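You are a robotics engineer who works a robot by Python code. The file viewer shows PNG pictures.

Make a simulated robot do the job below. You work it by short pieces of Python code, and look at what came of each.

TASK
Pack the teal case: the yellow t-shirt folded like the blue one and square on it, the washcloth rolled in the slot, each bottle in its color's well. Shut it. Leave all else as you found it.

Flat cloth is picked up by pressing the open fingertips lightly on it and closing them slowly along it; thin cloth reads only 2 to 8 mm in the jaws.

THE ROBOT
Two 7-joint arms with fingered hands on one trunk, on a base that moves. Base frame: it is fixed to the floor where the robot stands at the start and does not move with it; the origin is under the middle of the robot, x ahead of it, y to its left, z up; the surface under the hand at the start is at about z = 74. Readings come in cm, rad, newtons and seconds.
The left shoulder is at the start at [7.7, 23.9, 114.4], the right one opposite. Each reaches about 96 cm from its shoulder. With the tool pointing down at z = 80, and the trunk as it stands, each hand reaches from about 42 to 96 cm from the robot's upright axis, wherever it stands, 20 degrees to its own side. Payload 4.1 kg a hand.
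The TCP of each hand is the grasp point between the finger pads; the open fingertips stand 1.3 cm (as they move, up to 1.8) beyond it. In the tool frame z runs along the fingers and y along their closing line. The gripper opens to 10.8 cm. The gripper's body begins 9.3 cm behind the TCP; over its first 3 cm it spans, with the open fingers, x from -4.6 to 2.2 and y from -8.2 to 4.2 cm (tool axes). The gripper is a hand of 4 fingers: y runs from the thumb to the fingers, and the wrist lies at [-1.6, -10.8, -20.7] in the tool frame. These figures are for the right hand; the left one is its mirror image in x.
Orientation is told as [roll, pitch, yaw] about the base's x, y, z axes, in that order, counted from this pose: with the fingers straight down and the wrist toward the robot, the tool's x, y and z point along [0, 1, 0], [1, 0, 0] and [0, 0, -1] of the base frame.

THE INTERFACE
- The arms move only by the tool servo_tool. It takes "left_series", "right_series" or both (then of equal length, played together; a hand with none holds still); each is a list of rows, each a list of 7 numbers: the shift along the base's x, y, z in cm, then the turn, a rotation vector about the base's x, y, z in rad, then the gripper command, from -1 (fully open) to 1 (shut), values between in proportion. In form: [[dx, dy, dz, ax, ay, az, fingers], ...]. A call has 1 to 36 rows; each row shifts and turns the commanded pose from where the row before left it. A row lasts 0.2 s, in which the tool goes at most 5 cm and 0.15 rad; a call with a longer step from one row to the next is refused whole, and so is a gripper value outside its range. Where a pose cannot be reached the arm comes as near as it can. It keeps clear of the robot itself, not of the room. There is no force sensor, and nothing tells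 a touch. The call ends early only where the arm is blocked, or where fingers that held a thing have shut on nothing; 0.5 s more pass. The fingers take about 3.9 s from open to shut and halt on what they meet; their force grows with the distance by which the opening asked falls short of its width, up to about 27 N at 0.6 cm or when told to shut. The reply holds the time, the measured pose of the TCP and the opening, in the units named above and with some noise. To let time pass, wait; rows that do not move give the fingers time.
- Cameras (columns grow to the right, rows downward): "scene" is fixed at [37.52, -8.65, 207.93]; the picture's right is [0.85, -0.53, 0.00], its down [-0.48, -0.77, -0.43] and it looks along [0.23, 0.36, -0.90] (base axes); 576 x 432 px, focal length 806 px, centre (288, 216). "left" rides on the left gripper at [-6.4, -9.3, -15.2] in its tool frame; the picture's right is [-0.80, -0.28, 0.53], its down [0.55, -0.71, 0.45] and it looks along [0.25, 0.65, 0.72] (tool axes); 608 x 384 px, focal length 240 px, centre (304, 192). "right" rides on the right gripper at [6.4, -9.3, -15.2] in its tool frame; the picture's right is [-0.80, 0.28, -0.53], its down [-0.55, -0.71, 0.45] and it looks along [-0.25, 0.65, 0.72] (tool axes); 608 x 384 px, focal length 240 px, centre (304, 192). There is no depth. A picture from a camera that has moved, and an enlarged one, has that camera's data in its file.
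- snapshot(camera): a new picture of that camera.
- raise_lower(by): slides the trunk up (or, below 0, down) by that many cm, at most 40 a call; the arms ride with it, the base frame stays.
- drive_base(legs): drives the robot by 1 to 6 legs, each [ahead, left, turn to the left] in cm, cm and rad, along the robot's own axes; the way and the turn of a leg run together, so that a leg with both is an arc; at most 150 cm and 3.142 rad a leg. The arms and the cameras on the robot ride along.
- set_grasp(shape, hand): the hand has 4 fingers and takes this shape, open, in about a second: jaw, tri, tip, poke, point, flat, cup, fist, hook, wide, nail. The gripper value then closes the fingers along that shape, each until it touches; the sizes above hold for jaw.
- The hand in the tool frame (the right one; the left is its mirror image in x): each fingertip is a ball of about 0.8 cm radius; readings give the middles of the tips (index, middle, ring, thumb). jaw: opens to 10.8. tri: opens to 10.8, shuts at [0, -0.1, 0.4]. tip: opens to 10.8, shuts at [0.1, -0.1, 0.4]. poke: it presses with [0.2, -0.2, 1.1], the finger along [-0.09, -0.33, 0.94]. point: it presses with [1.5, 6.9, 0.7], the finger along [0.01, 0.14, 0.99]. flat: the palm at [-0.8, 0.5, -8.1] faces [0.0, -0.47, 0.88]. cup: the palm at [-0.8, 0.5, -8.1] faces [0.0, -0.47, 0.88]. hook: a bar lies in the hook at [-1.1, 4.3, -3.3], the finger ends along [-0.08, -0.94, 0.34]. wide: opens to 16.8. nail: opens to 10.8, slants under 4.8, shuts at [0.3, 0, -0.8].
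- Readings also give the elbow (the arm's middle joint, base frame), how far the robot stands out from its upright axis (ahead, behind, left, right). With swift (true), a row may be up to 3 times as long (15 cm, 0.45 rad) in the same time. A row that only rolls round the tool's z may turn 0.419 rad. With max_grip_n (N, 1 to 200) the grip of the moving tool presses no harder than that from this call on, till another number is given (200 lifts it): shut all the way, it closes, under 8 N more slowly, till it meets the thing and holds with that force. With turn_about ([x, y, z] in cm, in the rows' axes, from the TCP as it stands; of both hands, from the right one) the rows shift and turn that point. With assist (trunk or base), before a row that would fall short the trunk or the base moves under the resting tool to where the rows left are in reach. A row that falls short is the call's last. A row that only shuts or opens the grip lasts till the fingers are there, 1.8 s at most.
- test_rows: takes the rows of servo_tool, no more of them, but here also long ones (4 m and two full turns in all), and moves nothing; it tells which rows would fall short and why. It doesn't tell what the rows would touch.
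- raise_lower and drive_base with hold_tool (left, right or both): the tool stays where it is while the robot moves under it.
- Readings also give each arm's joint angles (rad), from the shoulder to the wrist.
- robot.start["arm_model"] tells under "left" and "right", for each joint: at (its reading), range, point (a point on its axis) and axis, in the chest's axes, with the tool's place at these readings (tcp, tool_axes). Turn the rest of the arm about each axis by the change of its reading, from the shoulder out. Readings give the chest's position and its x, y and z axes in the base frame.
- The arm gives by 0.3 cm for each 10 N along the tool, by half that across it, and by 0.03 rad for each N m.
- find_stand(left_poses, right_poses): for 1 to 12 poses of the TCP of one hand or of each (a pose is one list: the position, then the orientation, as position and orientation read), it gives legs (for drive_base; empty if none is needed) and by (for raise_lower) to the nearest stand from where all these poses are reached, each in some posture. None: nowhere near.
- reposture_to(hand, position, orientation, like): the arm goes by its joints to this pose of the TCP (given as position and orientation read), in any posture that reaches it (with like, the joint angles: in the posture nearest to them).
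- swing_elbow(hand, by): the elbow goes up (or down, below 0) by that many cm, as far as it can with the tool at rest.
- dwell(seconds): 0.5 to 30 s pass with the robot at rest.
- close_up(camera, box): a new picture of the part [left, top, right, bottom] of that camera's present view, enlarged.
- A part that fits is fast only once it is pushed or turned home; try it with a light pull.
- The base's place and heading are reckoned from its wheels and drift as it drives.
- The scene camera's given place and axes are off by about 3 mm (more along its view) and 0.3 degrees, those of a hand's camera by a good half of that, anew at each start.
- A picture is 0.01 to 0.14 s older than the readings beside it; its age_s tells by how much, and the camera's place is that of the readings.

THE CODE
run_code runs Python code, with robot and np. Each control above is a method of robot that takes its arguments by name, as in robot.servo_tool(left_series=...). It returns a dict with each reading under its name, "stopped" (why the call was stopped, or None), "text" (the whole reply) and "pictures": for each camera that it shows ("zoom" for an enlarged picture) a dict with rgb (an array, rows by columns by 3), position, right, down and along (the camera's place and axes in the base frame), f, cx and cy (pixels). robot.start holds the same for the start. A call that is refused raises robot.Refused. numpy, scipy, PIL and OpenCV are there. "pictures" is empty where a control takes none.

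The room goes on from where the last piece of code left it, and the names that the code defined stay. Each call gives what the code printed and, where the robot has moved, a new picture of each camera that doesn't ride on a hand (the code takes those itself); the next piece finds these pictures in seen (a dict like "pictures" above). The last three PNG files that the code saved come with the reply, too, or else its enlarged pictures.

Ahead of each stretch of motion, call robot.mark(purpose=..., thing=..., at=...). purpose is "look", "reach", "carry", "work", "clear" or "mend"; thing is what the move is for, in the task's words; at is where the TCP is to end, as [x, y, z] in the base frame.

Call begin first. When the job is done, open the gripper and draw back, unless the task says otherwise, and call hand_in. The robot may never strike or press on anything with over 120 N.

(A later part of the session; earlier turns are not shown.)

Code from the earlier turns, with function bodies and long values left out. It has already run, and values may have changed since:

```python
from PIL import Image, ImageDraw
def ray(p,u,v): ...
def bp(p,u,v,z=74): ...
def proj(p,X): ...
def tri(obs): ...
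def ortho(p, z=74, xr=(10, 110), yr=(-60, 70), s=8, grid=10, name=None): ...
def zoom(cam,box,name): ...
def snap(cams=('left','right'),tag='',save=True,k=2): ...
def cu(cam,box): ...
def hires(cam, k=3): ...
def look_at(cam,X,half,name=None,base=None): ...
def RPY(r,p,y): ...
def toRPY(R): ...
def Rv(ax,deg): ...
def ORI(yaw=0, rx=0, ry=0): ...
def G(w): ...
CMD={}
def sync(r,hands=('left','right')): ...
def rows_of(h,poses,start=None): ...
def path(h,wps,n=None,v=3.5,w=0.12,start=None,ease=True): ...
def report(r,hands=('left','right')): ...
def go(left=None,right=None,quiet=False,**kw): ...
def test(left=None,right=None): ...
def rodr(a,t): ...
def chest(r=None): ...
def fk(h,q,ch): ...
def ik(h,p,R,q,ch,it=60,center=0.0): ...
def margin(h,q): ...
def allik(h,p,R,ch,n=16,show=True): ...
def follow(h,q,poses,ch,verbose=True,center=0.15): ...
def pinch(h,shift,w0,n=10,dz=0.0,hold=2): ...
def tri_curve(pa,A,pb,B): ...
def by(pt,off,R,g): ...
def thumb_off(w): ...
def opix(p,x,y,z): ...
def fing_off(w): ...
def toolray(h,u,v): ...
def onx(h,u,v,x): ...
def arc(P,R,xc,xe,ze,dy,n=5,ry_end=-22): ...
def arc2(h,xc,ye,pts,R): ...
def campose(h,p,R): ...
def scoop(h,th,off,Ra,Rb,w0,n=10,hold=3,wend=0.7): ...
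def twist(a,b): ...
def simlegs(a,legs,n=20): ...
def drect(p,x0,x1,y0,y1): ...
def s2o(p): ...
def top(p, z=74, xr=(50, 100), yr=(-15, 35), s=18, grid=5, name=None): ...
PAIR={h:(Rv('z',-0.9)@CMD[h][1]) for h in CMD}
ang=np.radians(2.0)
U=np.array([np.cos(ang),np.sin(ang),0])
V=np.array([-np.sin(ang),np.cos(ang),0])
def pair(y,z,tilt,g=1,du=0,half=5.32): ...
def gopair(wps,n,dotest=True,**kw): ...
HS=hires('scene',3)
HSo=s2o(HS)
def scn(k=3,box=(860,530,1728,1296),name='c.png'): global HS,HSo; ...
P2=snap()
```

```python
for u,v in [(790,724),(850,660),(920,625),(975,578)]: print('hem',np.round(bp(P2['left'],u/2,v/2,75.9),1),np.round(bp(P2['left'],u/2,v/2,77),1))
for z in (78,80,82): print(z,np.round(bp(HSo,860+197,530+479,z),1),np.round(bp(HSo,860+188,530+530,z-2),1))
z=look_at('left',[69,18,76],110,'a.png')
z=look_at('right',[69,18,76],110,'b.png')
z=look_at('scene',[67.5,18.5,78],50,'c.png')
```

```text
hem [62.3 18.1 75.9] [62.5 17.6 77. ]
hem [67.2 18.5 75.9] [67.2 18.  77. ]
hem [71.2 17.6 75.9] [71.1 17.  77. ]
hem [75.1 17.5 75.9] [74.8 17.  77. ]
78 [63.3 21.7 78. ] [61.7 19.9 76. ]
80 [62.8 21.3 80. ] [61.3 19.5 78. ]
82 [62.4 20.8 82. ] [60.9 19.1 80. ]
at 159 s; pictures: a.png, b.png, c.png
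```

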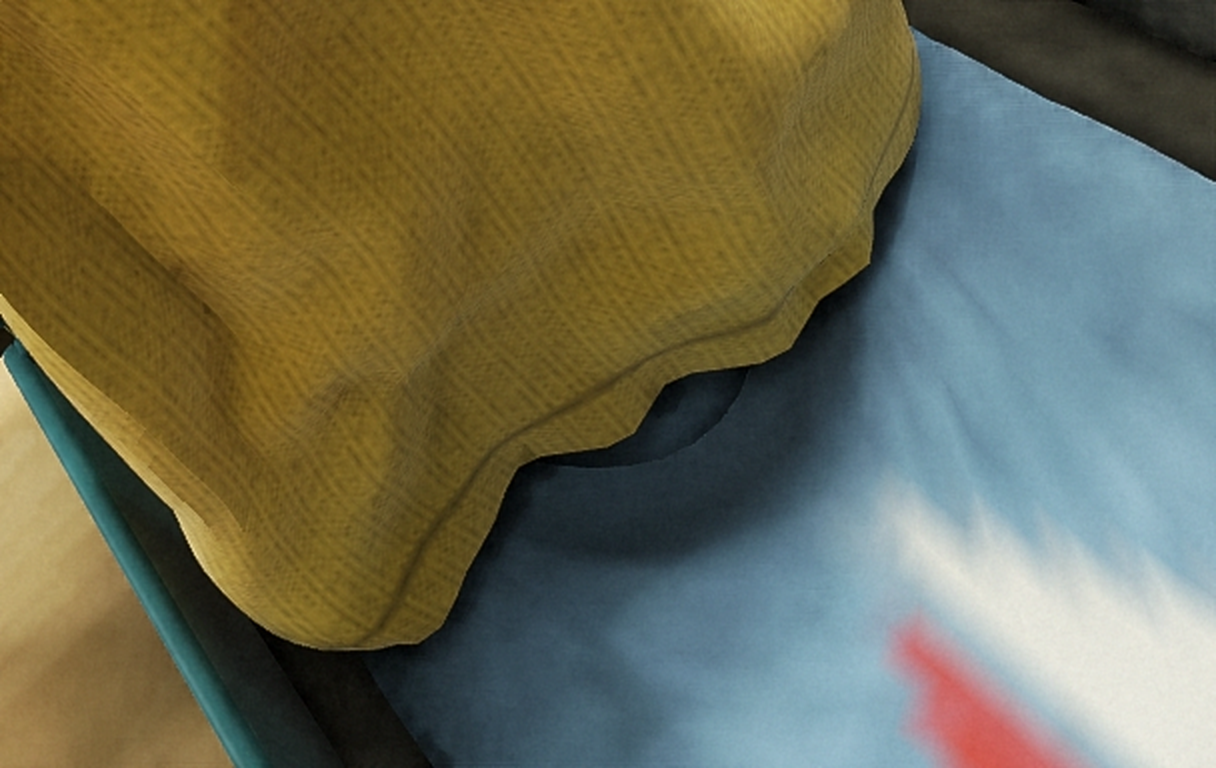

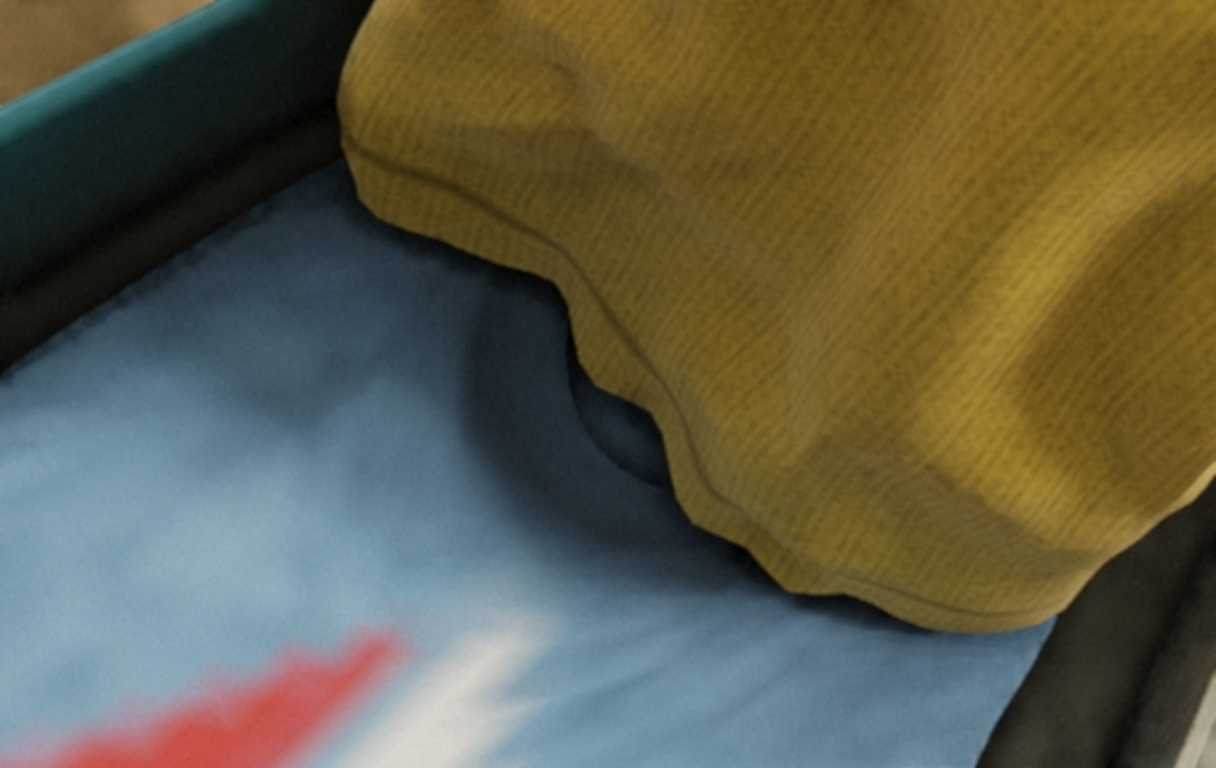

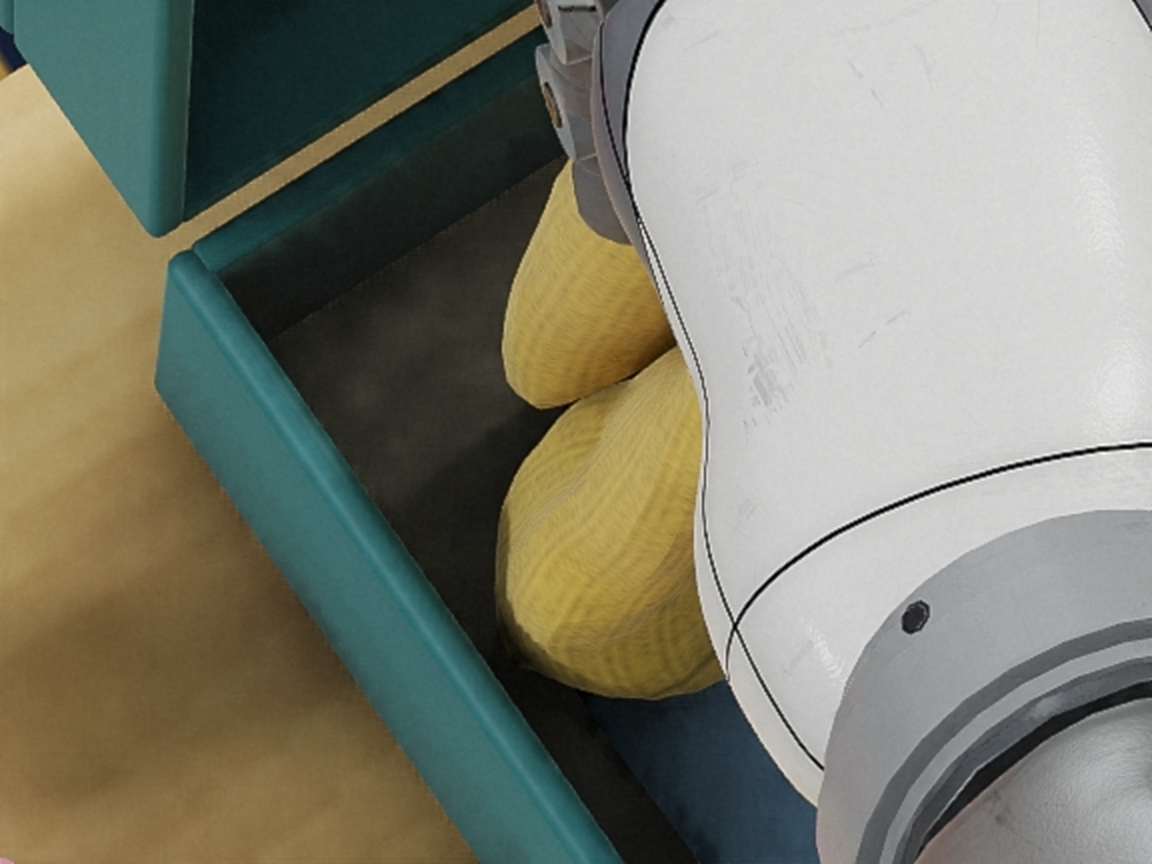

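```python
robot.mark(purpose='carry',thing='yellow t-shirt',at=pair(11,87.5,22)[1][0].tolist())
r=gopair([pair(18.0,92.6,20),pair(14.8,90.4,21),pair(11,87.5,22)],13)
scn()
z=look_at('left',[70,14,78],200,'a.png')
z=look_at('right',[70,14,78],200,'b.png')
```

```text
left pos [65.29 11.03 87.21] err [ 0.16  0.21 -0.29] roterr [-0.007  0.001 -0.004] w 0.0 elbow [33.1, -25.1, 94.0]
   q [0.833, 0.553, -0.981, 1.805, 0.155, -1.091, 1.026]
   tips tool [[-0.86, 0.79, 0.52], [0.84, 0.8, 0.5], [2.8, -0.08, 0.07], [-0.13, -0.84, 0.16]]
   tips base [[66.37, 11.69, 87.02], [64.73, 12.15, 87.06], [62.58, 11.74, 87.15], [65.22, 10.31, 86.74]]
right pos [75.92 11.3  87.26] err [ 0.15  0.11 -0.24] roterr [-0.005 -0.    -0.002] w 0.47 elbow [111.3, -22.3, 93.8]
   q [0.777, 0.628, -0.942, 1.868, 0.131, -1.127, 1.1]
   tips tool [[0.77, 0.99, 0.47], [-0.99, 1.01, 0.49], [-2.79, 0.33, 0.14], [0.12, -0.72, 0.17]]
   tips base [[74.87, 12.13, 87.21], [76.55, 12.65, 87.18], [78.49, 12.43, 87.22], [75.97, 10.69, 86.83]]
t 161.7 stopped None chest [72.23, -60.71, 114.3]
at 162 s; pictures: scene, c.png, a.png, b.png
```

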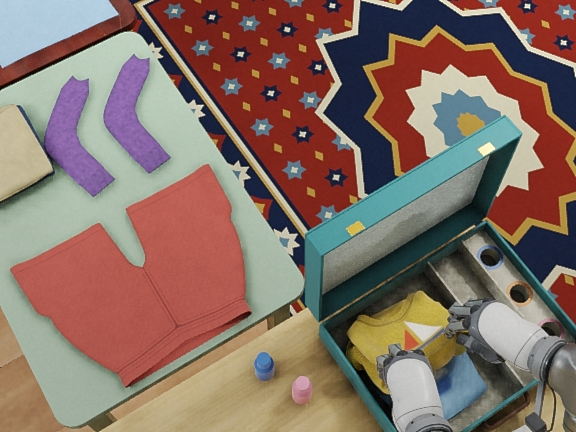

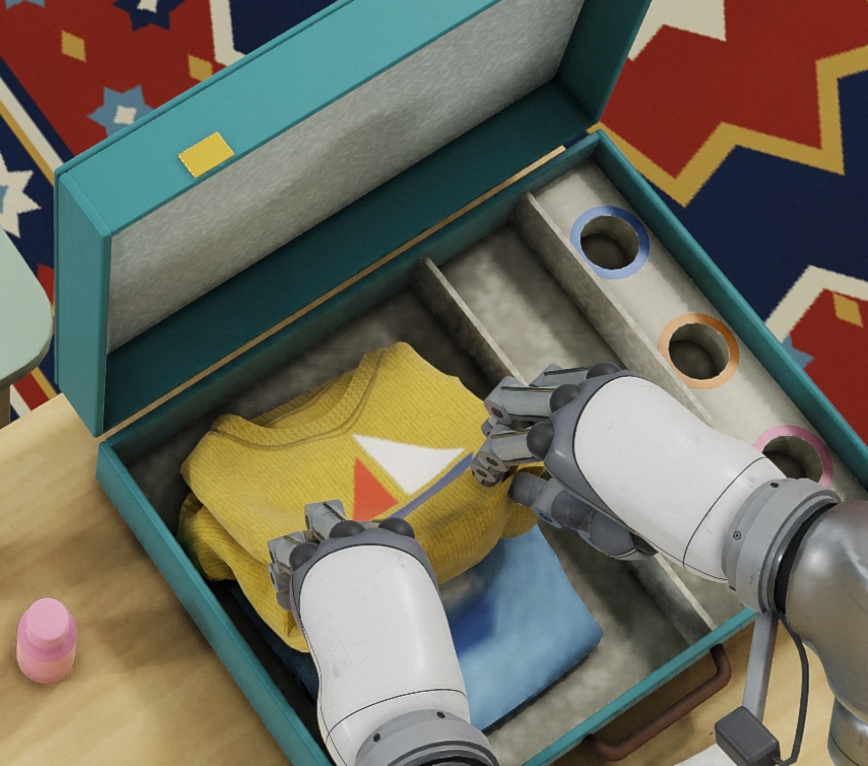

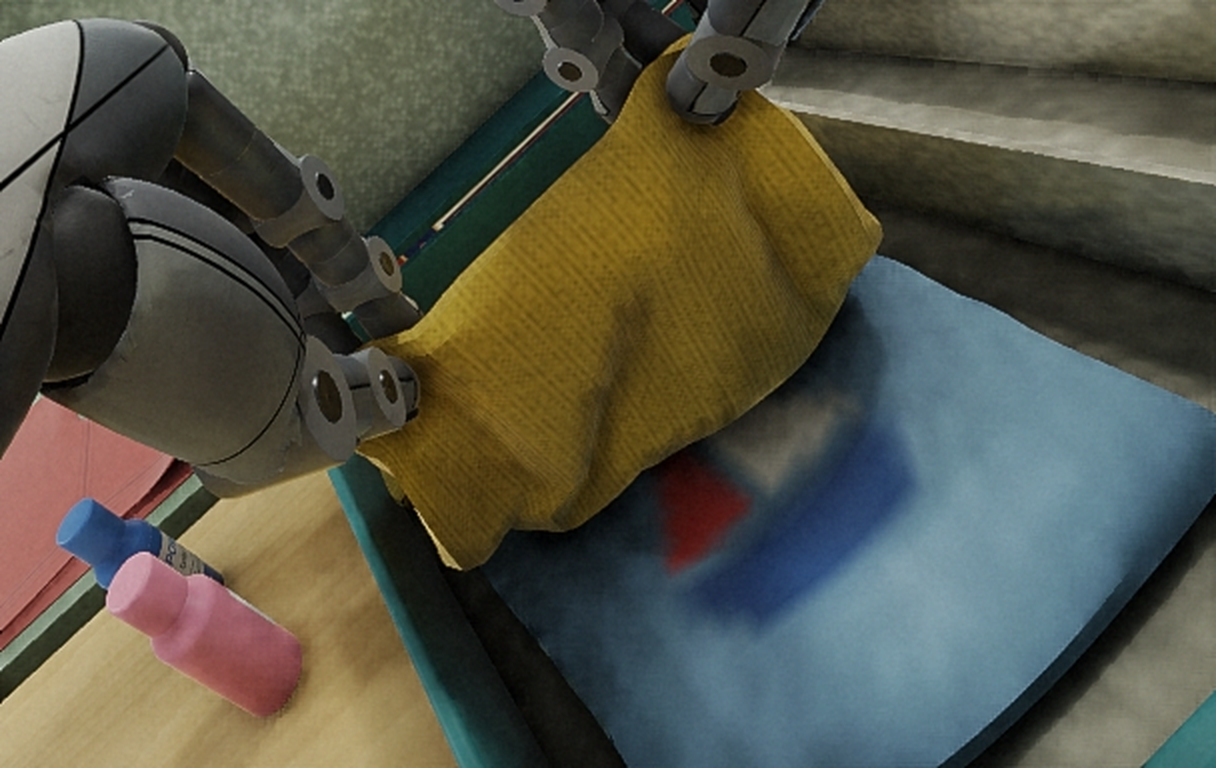

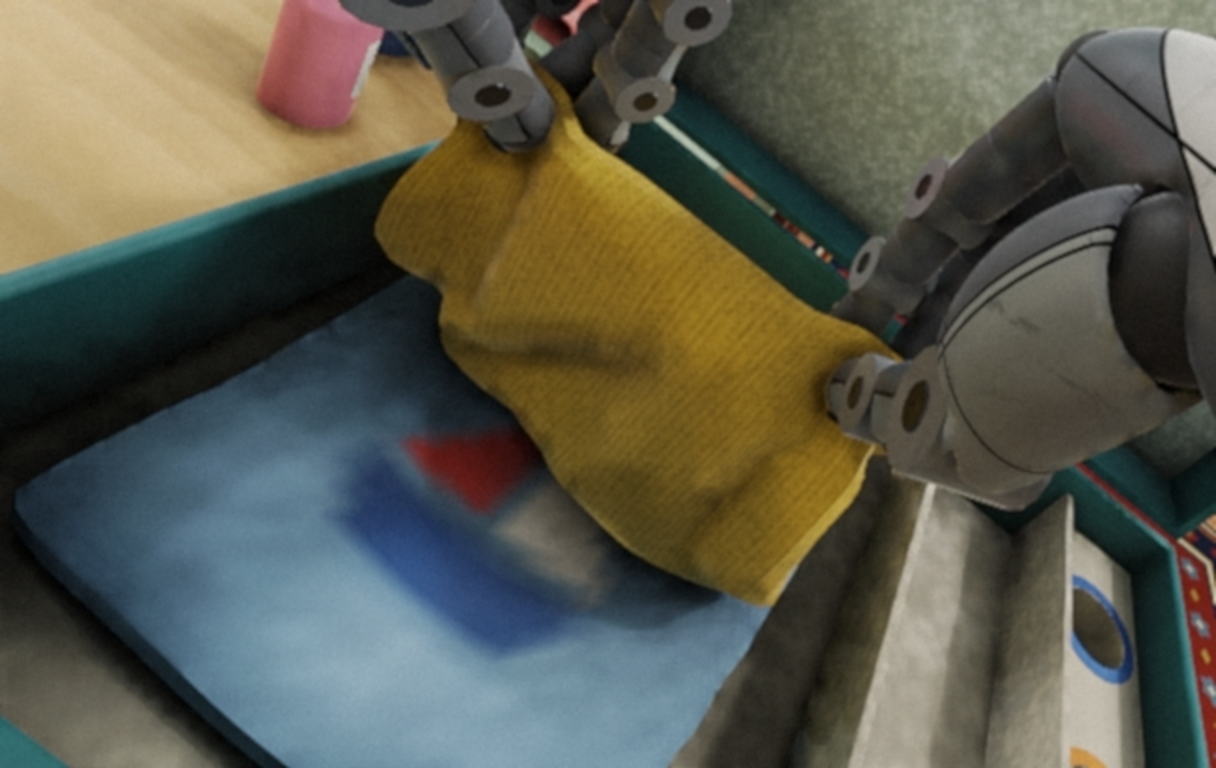

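```python
BLUE=np.array([(65.3,22.0),(61.9,19.8),(61.8,17.5),(62.9,8),(63.0,2.6),(78.2,3.1),(78.5,8),(79.0,15),(78.8,20.5),(74.5,22.5),(70,21.2),(65.3,22.0)])
def topb(p,z,name,xr=(55,90),yr=(-5,30),s=24):
    im=top(p,z=z,xr=xr,yr=yr,s=s); d=ImageDraw.Draw(im)
    d.line([((x-xr[0])*s,(yr[1]-y)*s) for x,y in BLUE],fill=(0,0,255),width=1); im.save(name)
topb(HSo,77.5,'a.png')
```

```text
at 162 s; pictures: a.png
```

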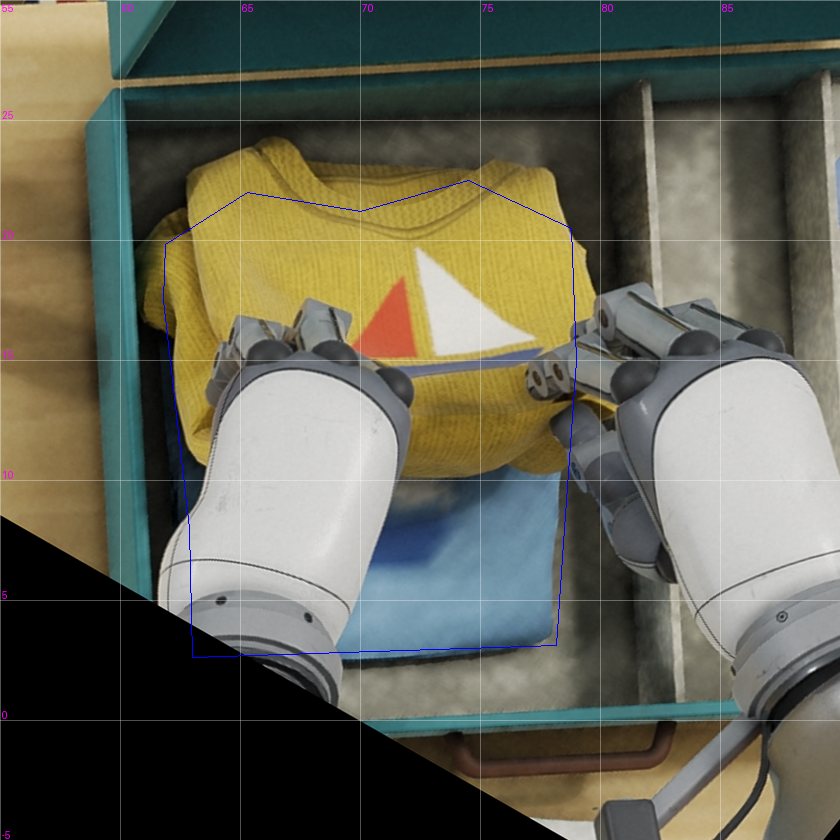

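```python
robot.mark(purpose='carry',thing='yellow t-shirt',at=pair(4.9,81,20)[1][0].tolist())
r=gopair([pair(7.4,84.0,22,du=-0.1),pair(4.9,81.2,20,du=-0.2)],10)
scn(); topb(HSo,77.5,'c.png')
z=look_at('left',[70,5,78],200,'a.png')
z=look_at('right',[70,5,78],200,'b.png')
```

```text
left pos [65.31  4.95 80.96] err [ 0.16  0.24 -0.24] roterr [-0.003 -0.001 -0.001] w 0.0 elbow [32.0, -29.6, 89.8]
   q [0.677, 0.555, -1.028, 1.895, 0.016, -1.105, 1.079]
   tips tool [[-0.86, 0.79, 0.52], [0.84, 0.8, 0.5], [2.8, -0.08, 0.07], [-0.13, -0.78, 0.32]]
   tips base [[66.39, 5.61, 80.76], [64.75, 6.07, 80.78], [62.6, 5.65, 80.87], [65.27, 4.32, 80.38]]
right pos [75.91  5.31 81.  ] err [ 0.13  0.23 -0.2 ] roterr [ 0.003 -0.    -0.005] w 0.41 elbow [112.3, -26.6, 89.7]
   q [0.627, 0.618, -0.998, 1.943, -0.019, -1.14, 1.159]
   tips tool [[0.77, 0.99, 0.47], [-0.99, 1.01, 0.49], [-2.79, 0.33, 0.14], [0.12, -0.72, 0.17]]
   tips base [[74.86, 6.14, 80.93], [76.55, 6.66, 80.89], [78.49, 6.43, 80.93], [75.96, 4.69, 80.59]]
t 164.4 stopped None chest [72.22, -60.74, 114.41]
at 166 s; pictures: scene, c.png, a.png, b.png
```

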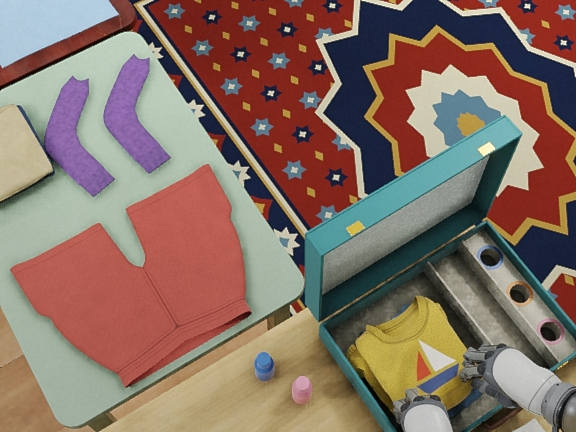

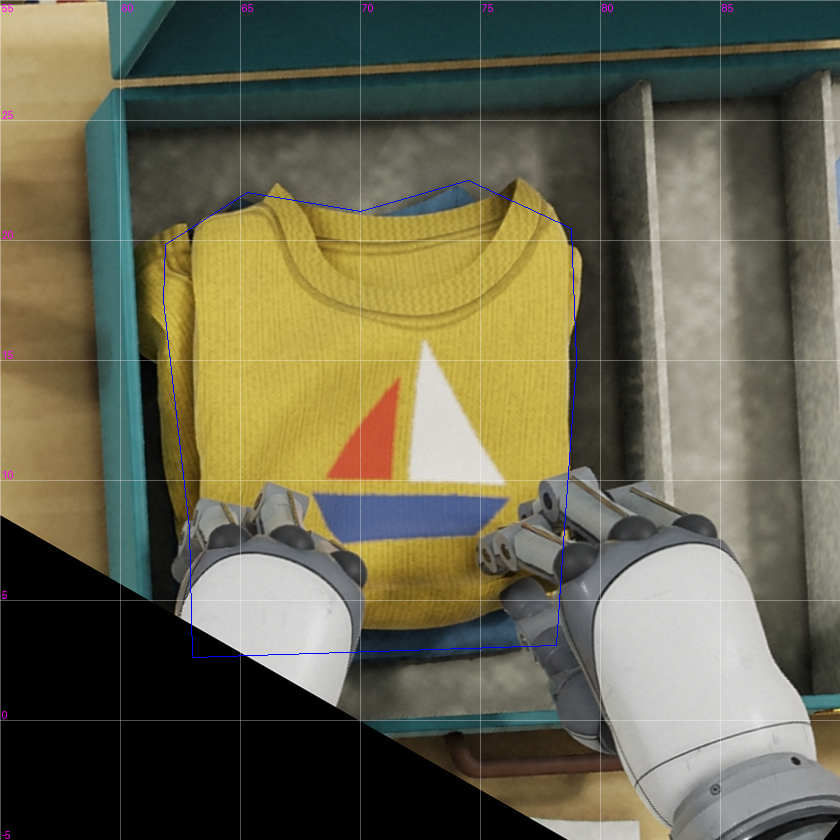

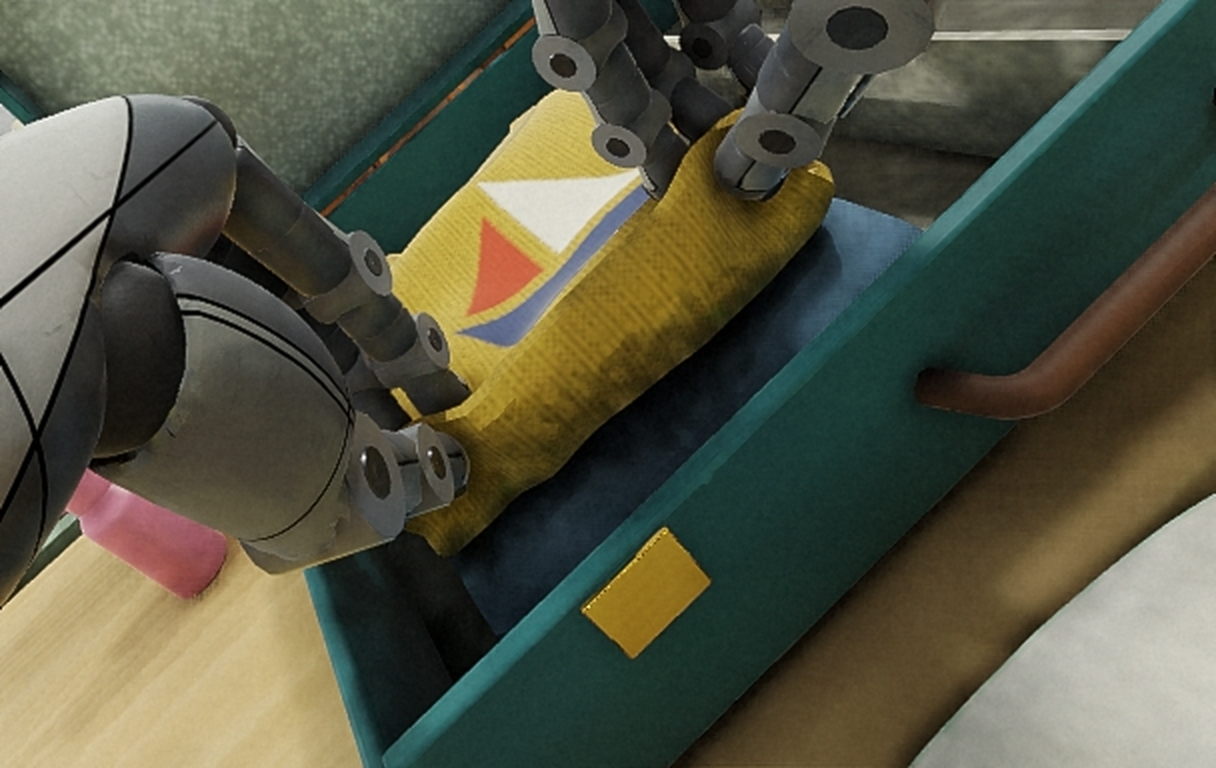

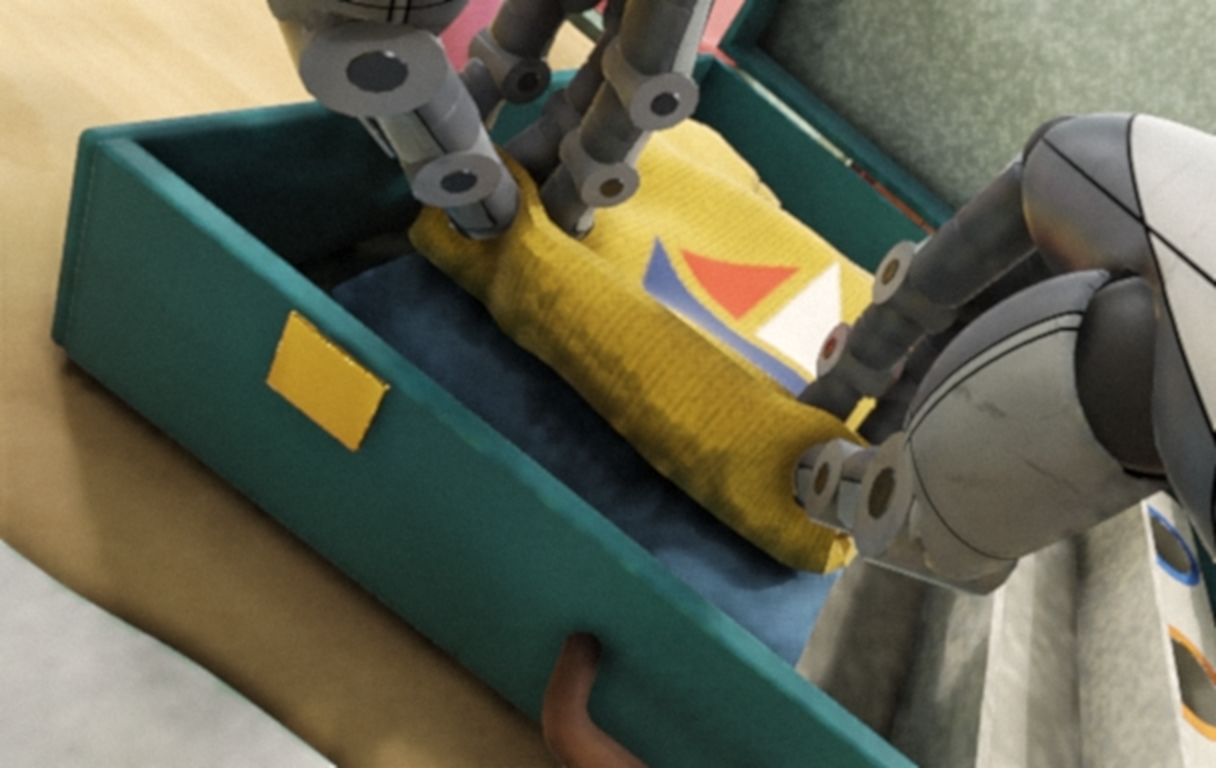

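```python
robot.mark(purpose='clear',thing='yellow t-shirt',at=pair(2,87,12)[1][0].tolist())
r=gopair([pair(4.2,80.2,22,du=-0.2),pair(4.2,80.5,22,g=G(2.0),du=-0.2),pair(3.6,83,18,g=G(3.0),du=-0.2,half=5.6),pair(1.5,87,12,g=G(4.0),du=-0.2,half=6.3)],15)
scn(); topb(HSo,77.5,'c.png')
z=look_at('left',[70,8,78],200,'a.png')
z=look_at('right',[70,8,78],200,'b.png')
```

```text
left pos [64.48  1.54 86.79] err [ 0.2   0.26 -0.21] roterr [ 0.006  0.004 -0.003] w 3.91 elbow [30.2, -27.4, 93.3]
   q [0.766, 0.621, -0.972, 2.093, 0.278, -1.339, 1.059]
   tips tool [[-0.8, 2.74, 0.36], [0.86, 2.82, 0.39], [2.74, 2.85, 0.07], [0.17, -2.82, 0.37]]
   tips base [[65.97, 3.98, 87.12], [64.4, 4.5, 87.05], [62.56, 4.96, 87.3], [63.64, -0.98, 85.76]]
right pos [77.04  1.87 86.76] err [ 0.16  0.15 -0.24] roterr [-0.001 -0.005  0.004] w 3.96 elbow [113.9, -24.3, 93.3]
   q [0.712, 0.689, -0.93, 2.143, 0.267, -1.37, 1.124]
   tips tool [[0.93, 2.65, 0.38], [-1.02, 2.83, 0.37], [-2.79, 2.85, 0.06], [-0.12, -2.82, 0.3]]
   tips base [[75.41, 4.17, 87.03], [77.23, 4.89, 86.99], [78.95, 5.34, 87.2], [77.87, -0.68, 85.83]]
t 169.8 stopped None chest [72.24, -60.76, 114.35]
at 170 s; pictures: scene, c.png, a.png, b.png
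```

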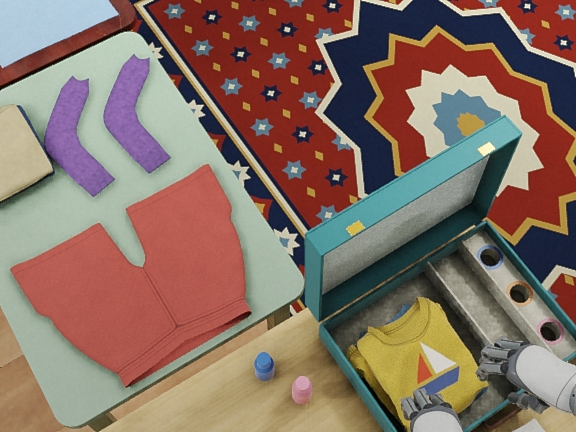

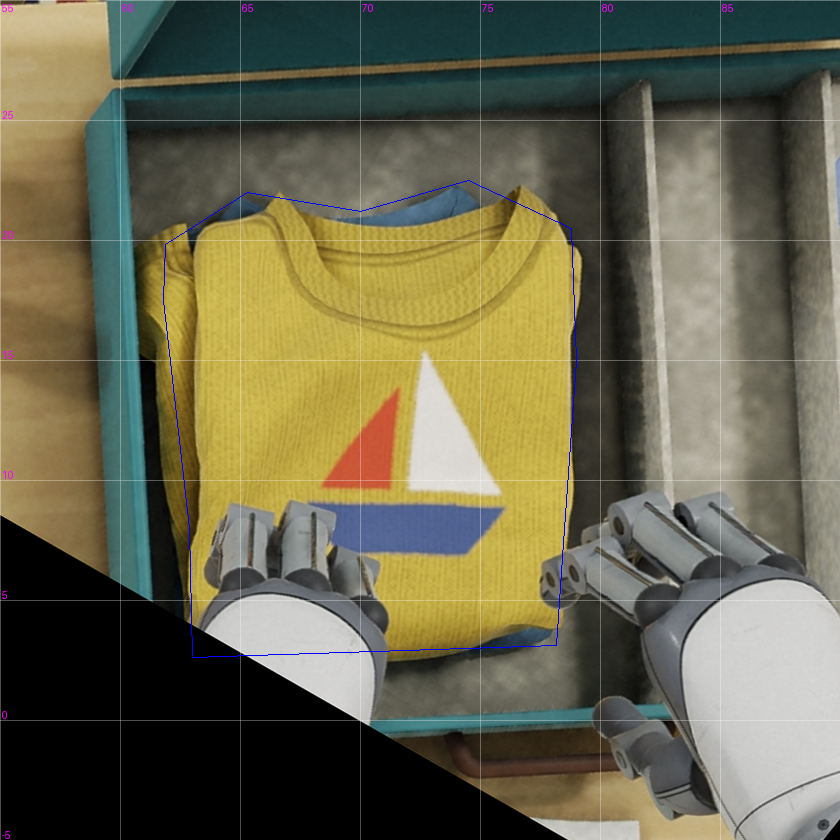

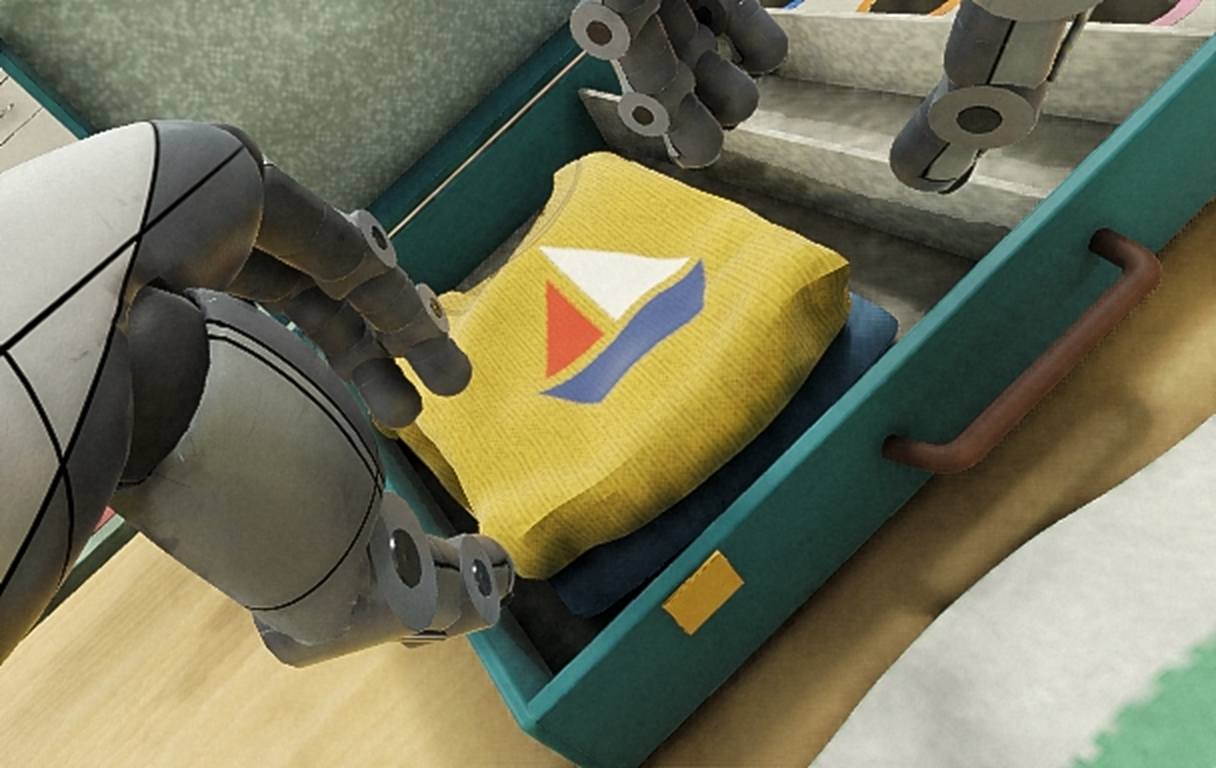

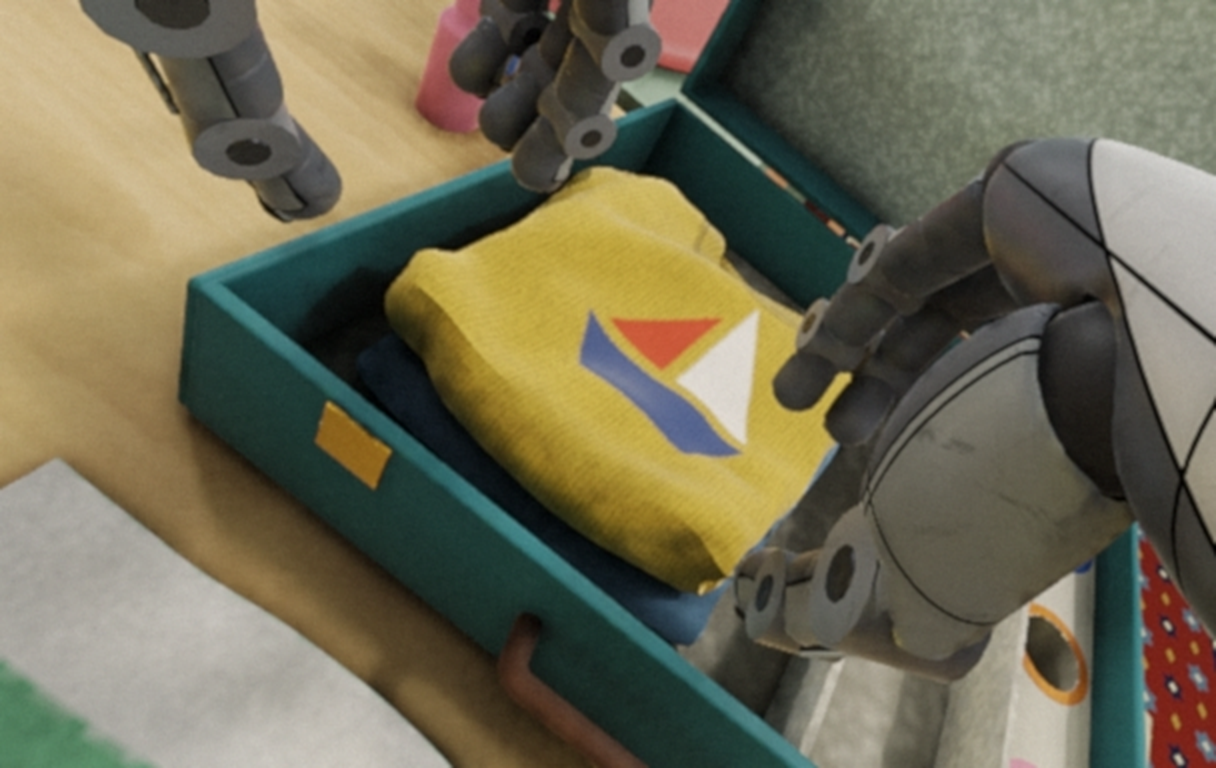

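```python
zl=look_at('left',[70,8,78],200); zr=look_at('right',[70,8,78],200)
def t3(sx,sy,l,r,z=77.5):
    o=[(HSo,*opix(HSo,sx,sy,z))] if sx else []
    if l: o.append((zl,l[0]/2,l[1]/2))
    if r: o.append((zr,r[0]/2,r[1]/2))
    X,e=tri(o); print(np.round(X,1),np.abs(np.array(e)).max())
t3(72.65,15.4,(541,247),(756,310))
t3(71.6,13.8,(547,280),(720,319))
t3(68.35,9.7,(548,380),(613,320))
t3(75.8,9.4,(693,259),(745,443))
t3(74.4,6.9,(706,305),(685,452))
t3(None,None,(603,403),(580,358))
t3(None,None,(848,262),(728,585))
t3(None,None,(482,528),(425,250))
t3(63.3,20.5,None,(605,168))
t3(78.3,19.5,(600,152),None)
```

```text
[72.  14.9 80.3] 3.1
[71.1 13.4 79.8] 2.9
[68.2  9.6 79. ] 2.9
[75.5  9.1 79.2] 4.1
[74.1  6.6 79.4] 4.1
[69.1  5.8 80.2] 1.9
[78.   3.4 79.8] 0.7
[63.2  4.4 80.9] 0.4
[61.9 19.4 78.4] 23.6
[78.1 19.1 79.2] 5.5
at 170 s; pictures: 506_zoom.png, 508_zoom.png
```

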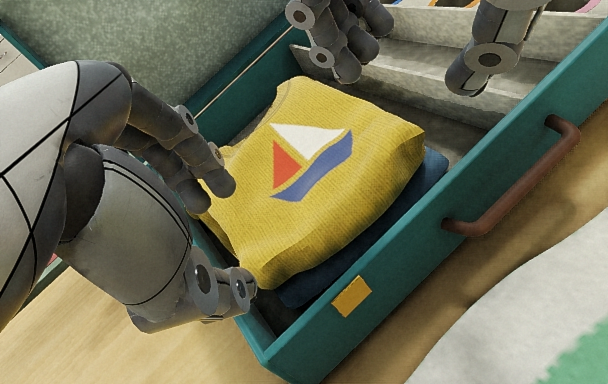

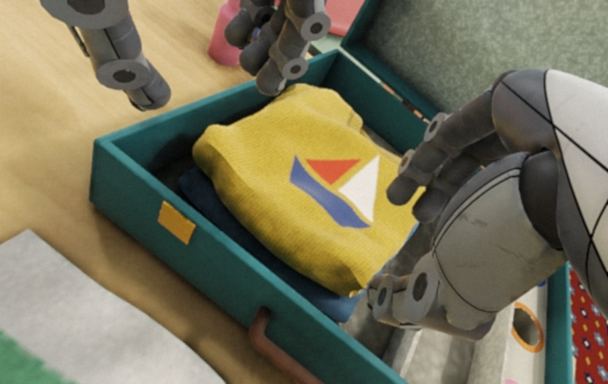

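```python
for h in CMD:
    p,R,g=CMD[h]; CMD[h]=(p+np.array([0.16,0.2,-0.22]),R,g)
robot.mark(purpose='work',thing='yellow t-shirt',at=pair(4.7,78.2,0)[1][0].tolist())
gs=G(0.6)
r=gopair([pair(4.7,83,3,g=G(1.2),half=5.4),pair(4.7,78.2,0,g=gs,half=5.4)],10)
z=look_at('left',[70,8,78],200,'a.png')
robot.mark(purpose='work',thing='yellow t-shirt',at=pair(15.5,78.8,0)[1][0].tolist())
r=gopair([pair(5.2,81.5,0,g=gs,half=5.4),pair(10,83,0,g=G(1.5),half=5.4),pair(15,81.8,0,g=G(2.5),half=5.4),pair(15.3,78.9,0,g=G(2.5),half=5.4)],14)
z=look_at('left',[70,8,78],200,'b.png')
```

```text
left pos [65.38  4.65 78.68] err [0.11 0.13 0.48] roterr [ 0.007  0.    -0.   ] w 1.01 elbow [33.1, -26.2, 92.8]
   q [0.791, 0.545, -0.993, 1.813, 0.469, -1.22, 0.99]
   tips tool [[-0.81, 0.61, 0.29], [1.01, 1.01, 0.26], [2.8, 0.7, 0.05], [-0.23, -0.33, -0.02]]
   tips base [[66.34, 5.04, 78.5], [64.68, 5.88, 78.36], [62.86, 6.03, 78.38], [65.52, 4.27, 78.71]]
right pos [76.02  4.87 78.69] err [-0.05 -0.02  0.49] roterr [ 0.003 -0.001 -0.001] w 0.81 elbow [110.9, -23.4, 92.2]
   q [0.73, 0.604, -0.941, 1.871, 0.445, -1.264, 1.044]
   tips tool [[0.82, 0.71, 0.26], [-0.98, 0.98, 0.3], [-2.76, 0.66, 0.11], [0.15, -0.6, 0.09]]
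   tips base [[75.02, 5.34, 78.54], [76.67, 6.07, 78.32], [78.49, 6.23, 78.32], [76.02, 4.25, 78.6]]
t 172.2 stopped None chest [72.26, -60.87, 114.45]
left pos [64.9  15.2  79.06] err [-0.    0.09  0.16] roterr [ 0.002  0.001 -0.   ] w 2.63 elbow [37.8, -21.5, 96.4]
   q [0.955, 0.447, -0.97, 1.414, 0.628, -1.058, 0.808]
   tips tool [[-0.77, 2.03, 0.44], [0.97, 2.06, 0.38], [2.84, 2.11, 0.14], [0.0, -2.08, 0.29]]
   tips base [[66.19, 16.98, 78.77], [64.51, 17.44, 78.66], [62.7, 17.95, 78.71], [64.42, 13.19, 78.7]]
right pos [75.71 15.45 79.02] err [ 0.01 -0.04  0.12] roterr [-0.    -0.002 -0.001] w 2.34 elbow [106.4, -18.8, 95.9]
   q [0.902, 0.525, -0.939, 1.489, 0.6, -1.094, 0.89]
   tips tool [[0.76, 1.57, 0.31], [-0.88, 1.76, 0.33], [-2.87, 1.75, 0.08], [0.07, -1.02, 0.09]]
   tips base [[74.54, 16.77, 78.83], [76.06, 17.38, 78.64], [78.0, 17.89, 78.69], [75.9, 14.45, 78.91]]
t 176.1 stopped None chest [72.21, -60.69, 114.36]
at 176 s; pictures: scene, a.png, b.png
```

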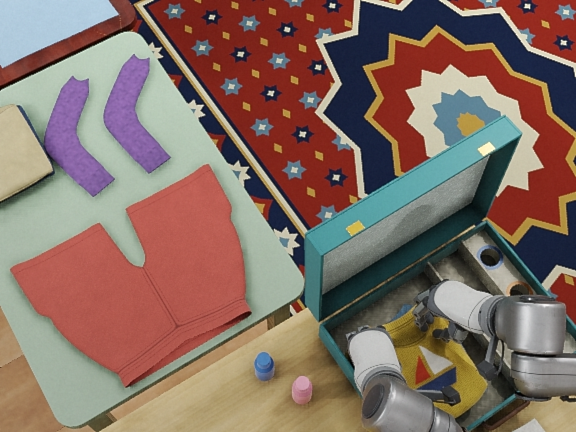

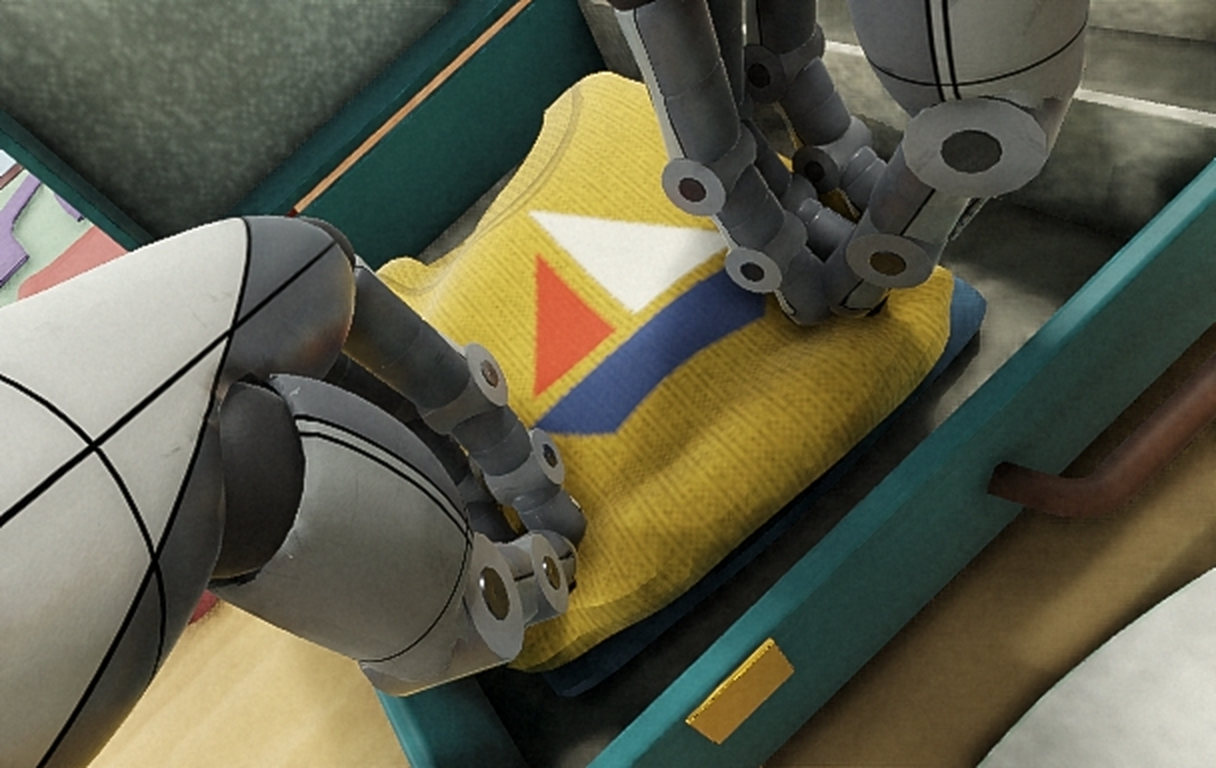

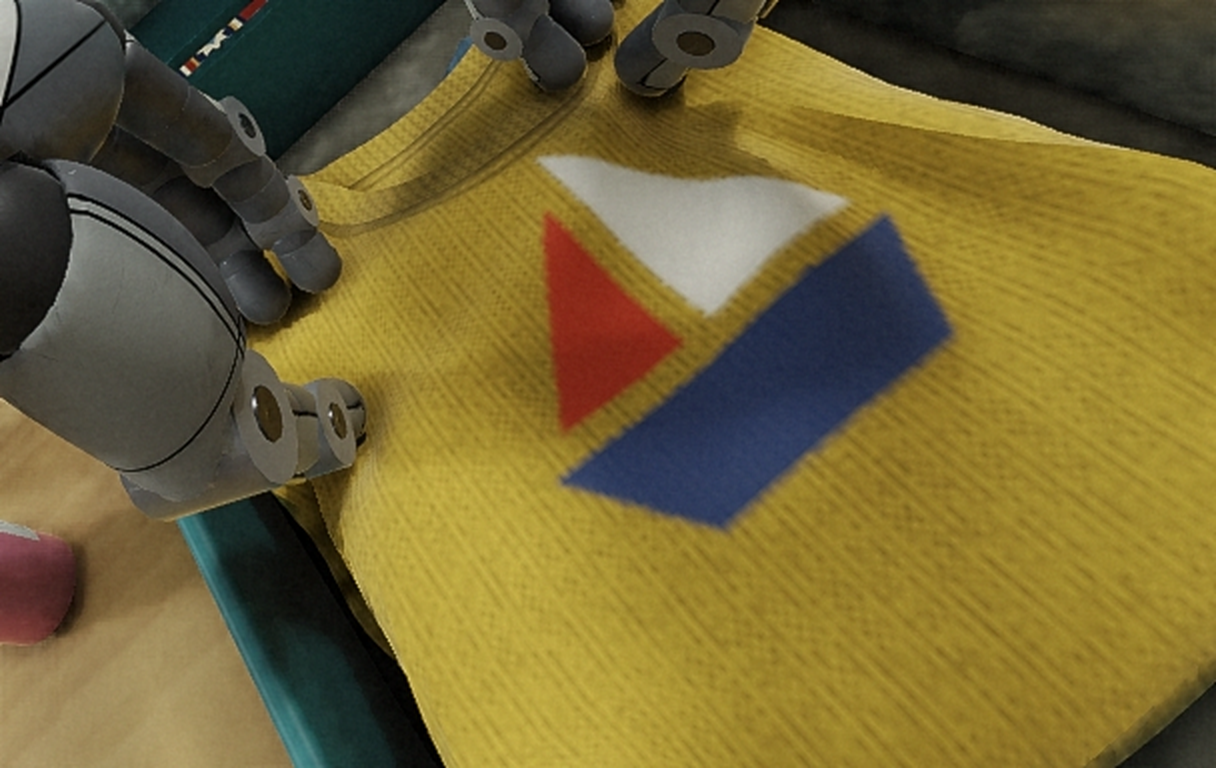

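```python
robot.mark(purpose='clear',thing='yellow t-shirt',at=pair(-3,92,0,half=7.5)[1][0].tolist())
r=gopair([pair(14.6,82.5,0,g=G(2.8),half=5.5),pair(7,89,0,g=G(3.5),half=6.3),pair(-3,92,0,g=G(4),half=7.5,du=1)],13)
scn(); topb(HSo,78.5,'c.png')
HL=hires('left',2);HR=hires('right',2)
zl=look_at('left',[70,10,78],150,'a.png'); zr=look_at('right',[70,10,78],150,'b.png')
```

```text
left pos [64.42 -3.19 92.01] err [-0.02  0.03  0.01] roterr [0.002 0.001 0.002] w 4.05 elbow [29.5, -24.6, 98.1]
   q [0.892, 0.67, -0.888, 2.232, 0.644, -1.571, 1.141]
   tips tool [[-0.87, 2.65, 0.43], [0.97, 2.7, 0.39], [2.76, 2.74, 0.04], [0.17, -2.81, 0.33]]
   tips base [[65.95, -0.83, 91.76], [64.19, -0.33, 91.62], [62.44, 0.15, 91.79], [63.6, -5.87, 91.57]]
right pos [79.46 -2.73 92.02] err [ 0.03 -0.04  0.02] roterr [-0.001 -0.    -0.003] w 4.1 elbow [115.9, -22.6, 97.7]
   q [0.799, 0.775, -0.801, 2.302, 0.654, -1.588, 1.168]
   tips tool [[0.79, 2.8, 0.4], [-0.87, 2.83, 0.38], [-2.88, 2.8, 0.15], [-0.26, -2.87, 0.33]]
   tips base [[77.94, -0.23, 91.77], [79.53, 0.23, 91.62], [81.49, 0.72, 91.64], [80.41, -5.44, 91.6]]
t 179.7 stopped None chest [72.24, -60.75, 114.36]
at 180 s; pictures: scene, c.png, a.png, b.png
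```

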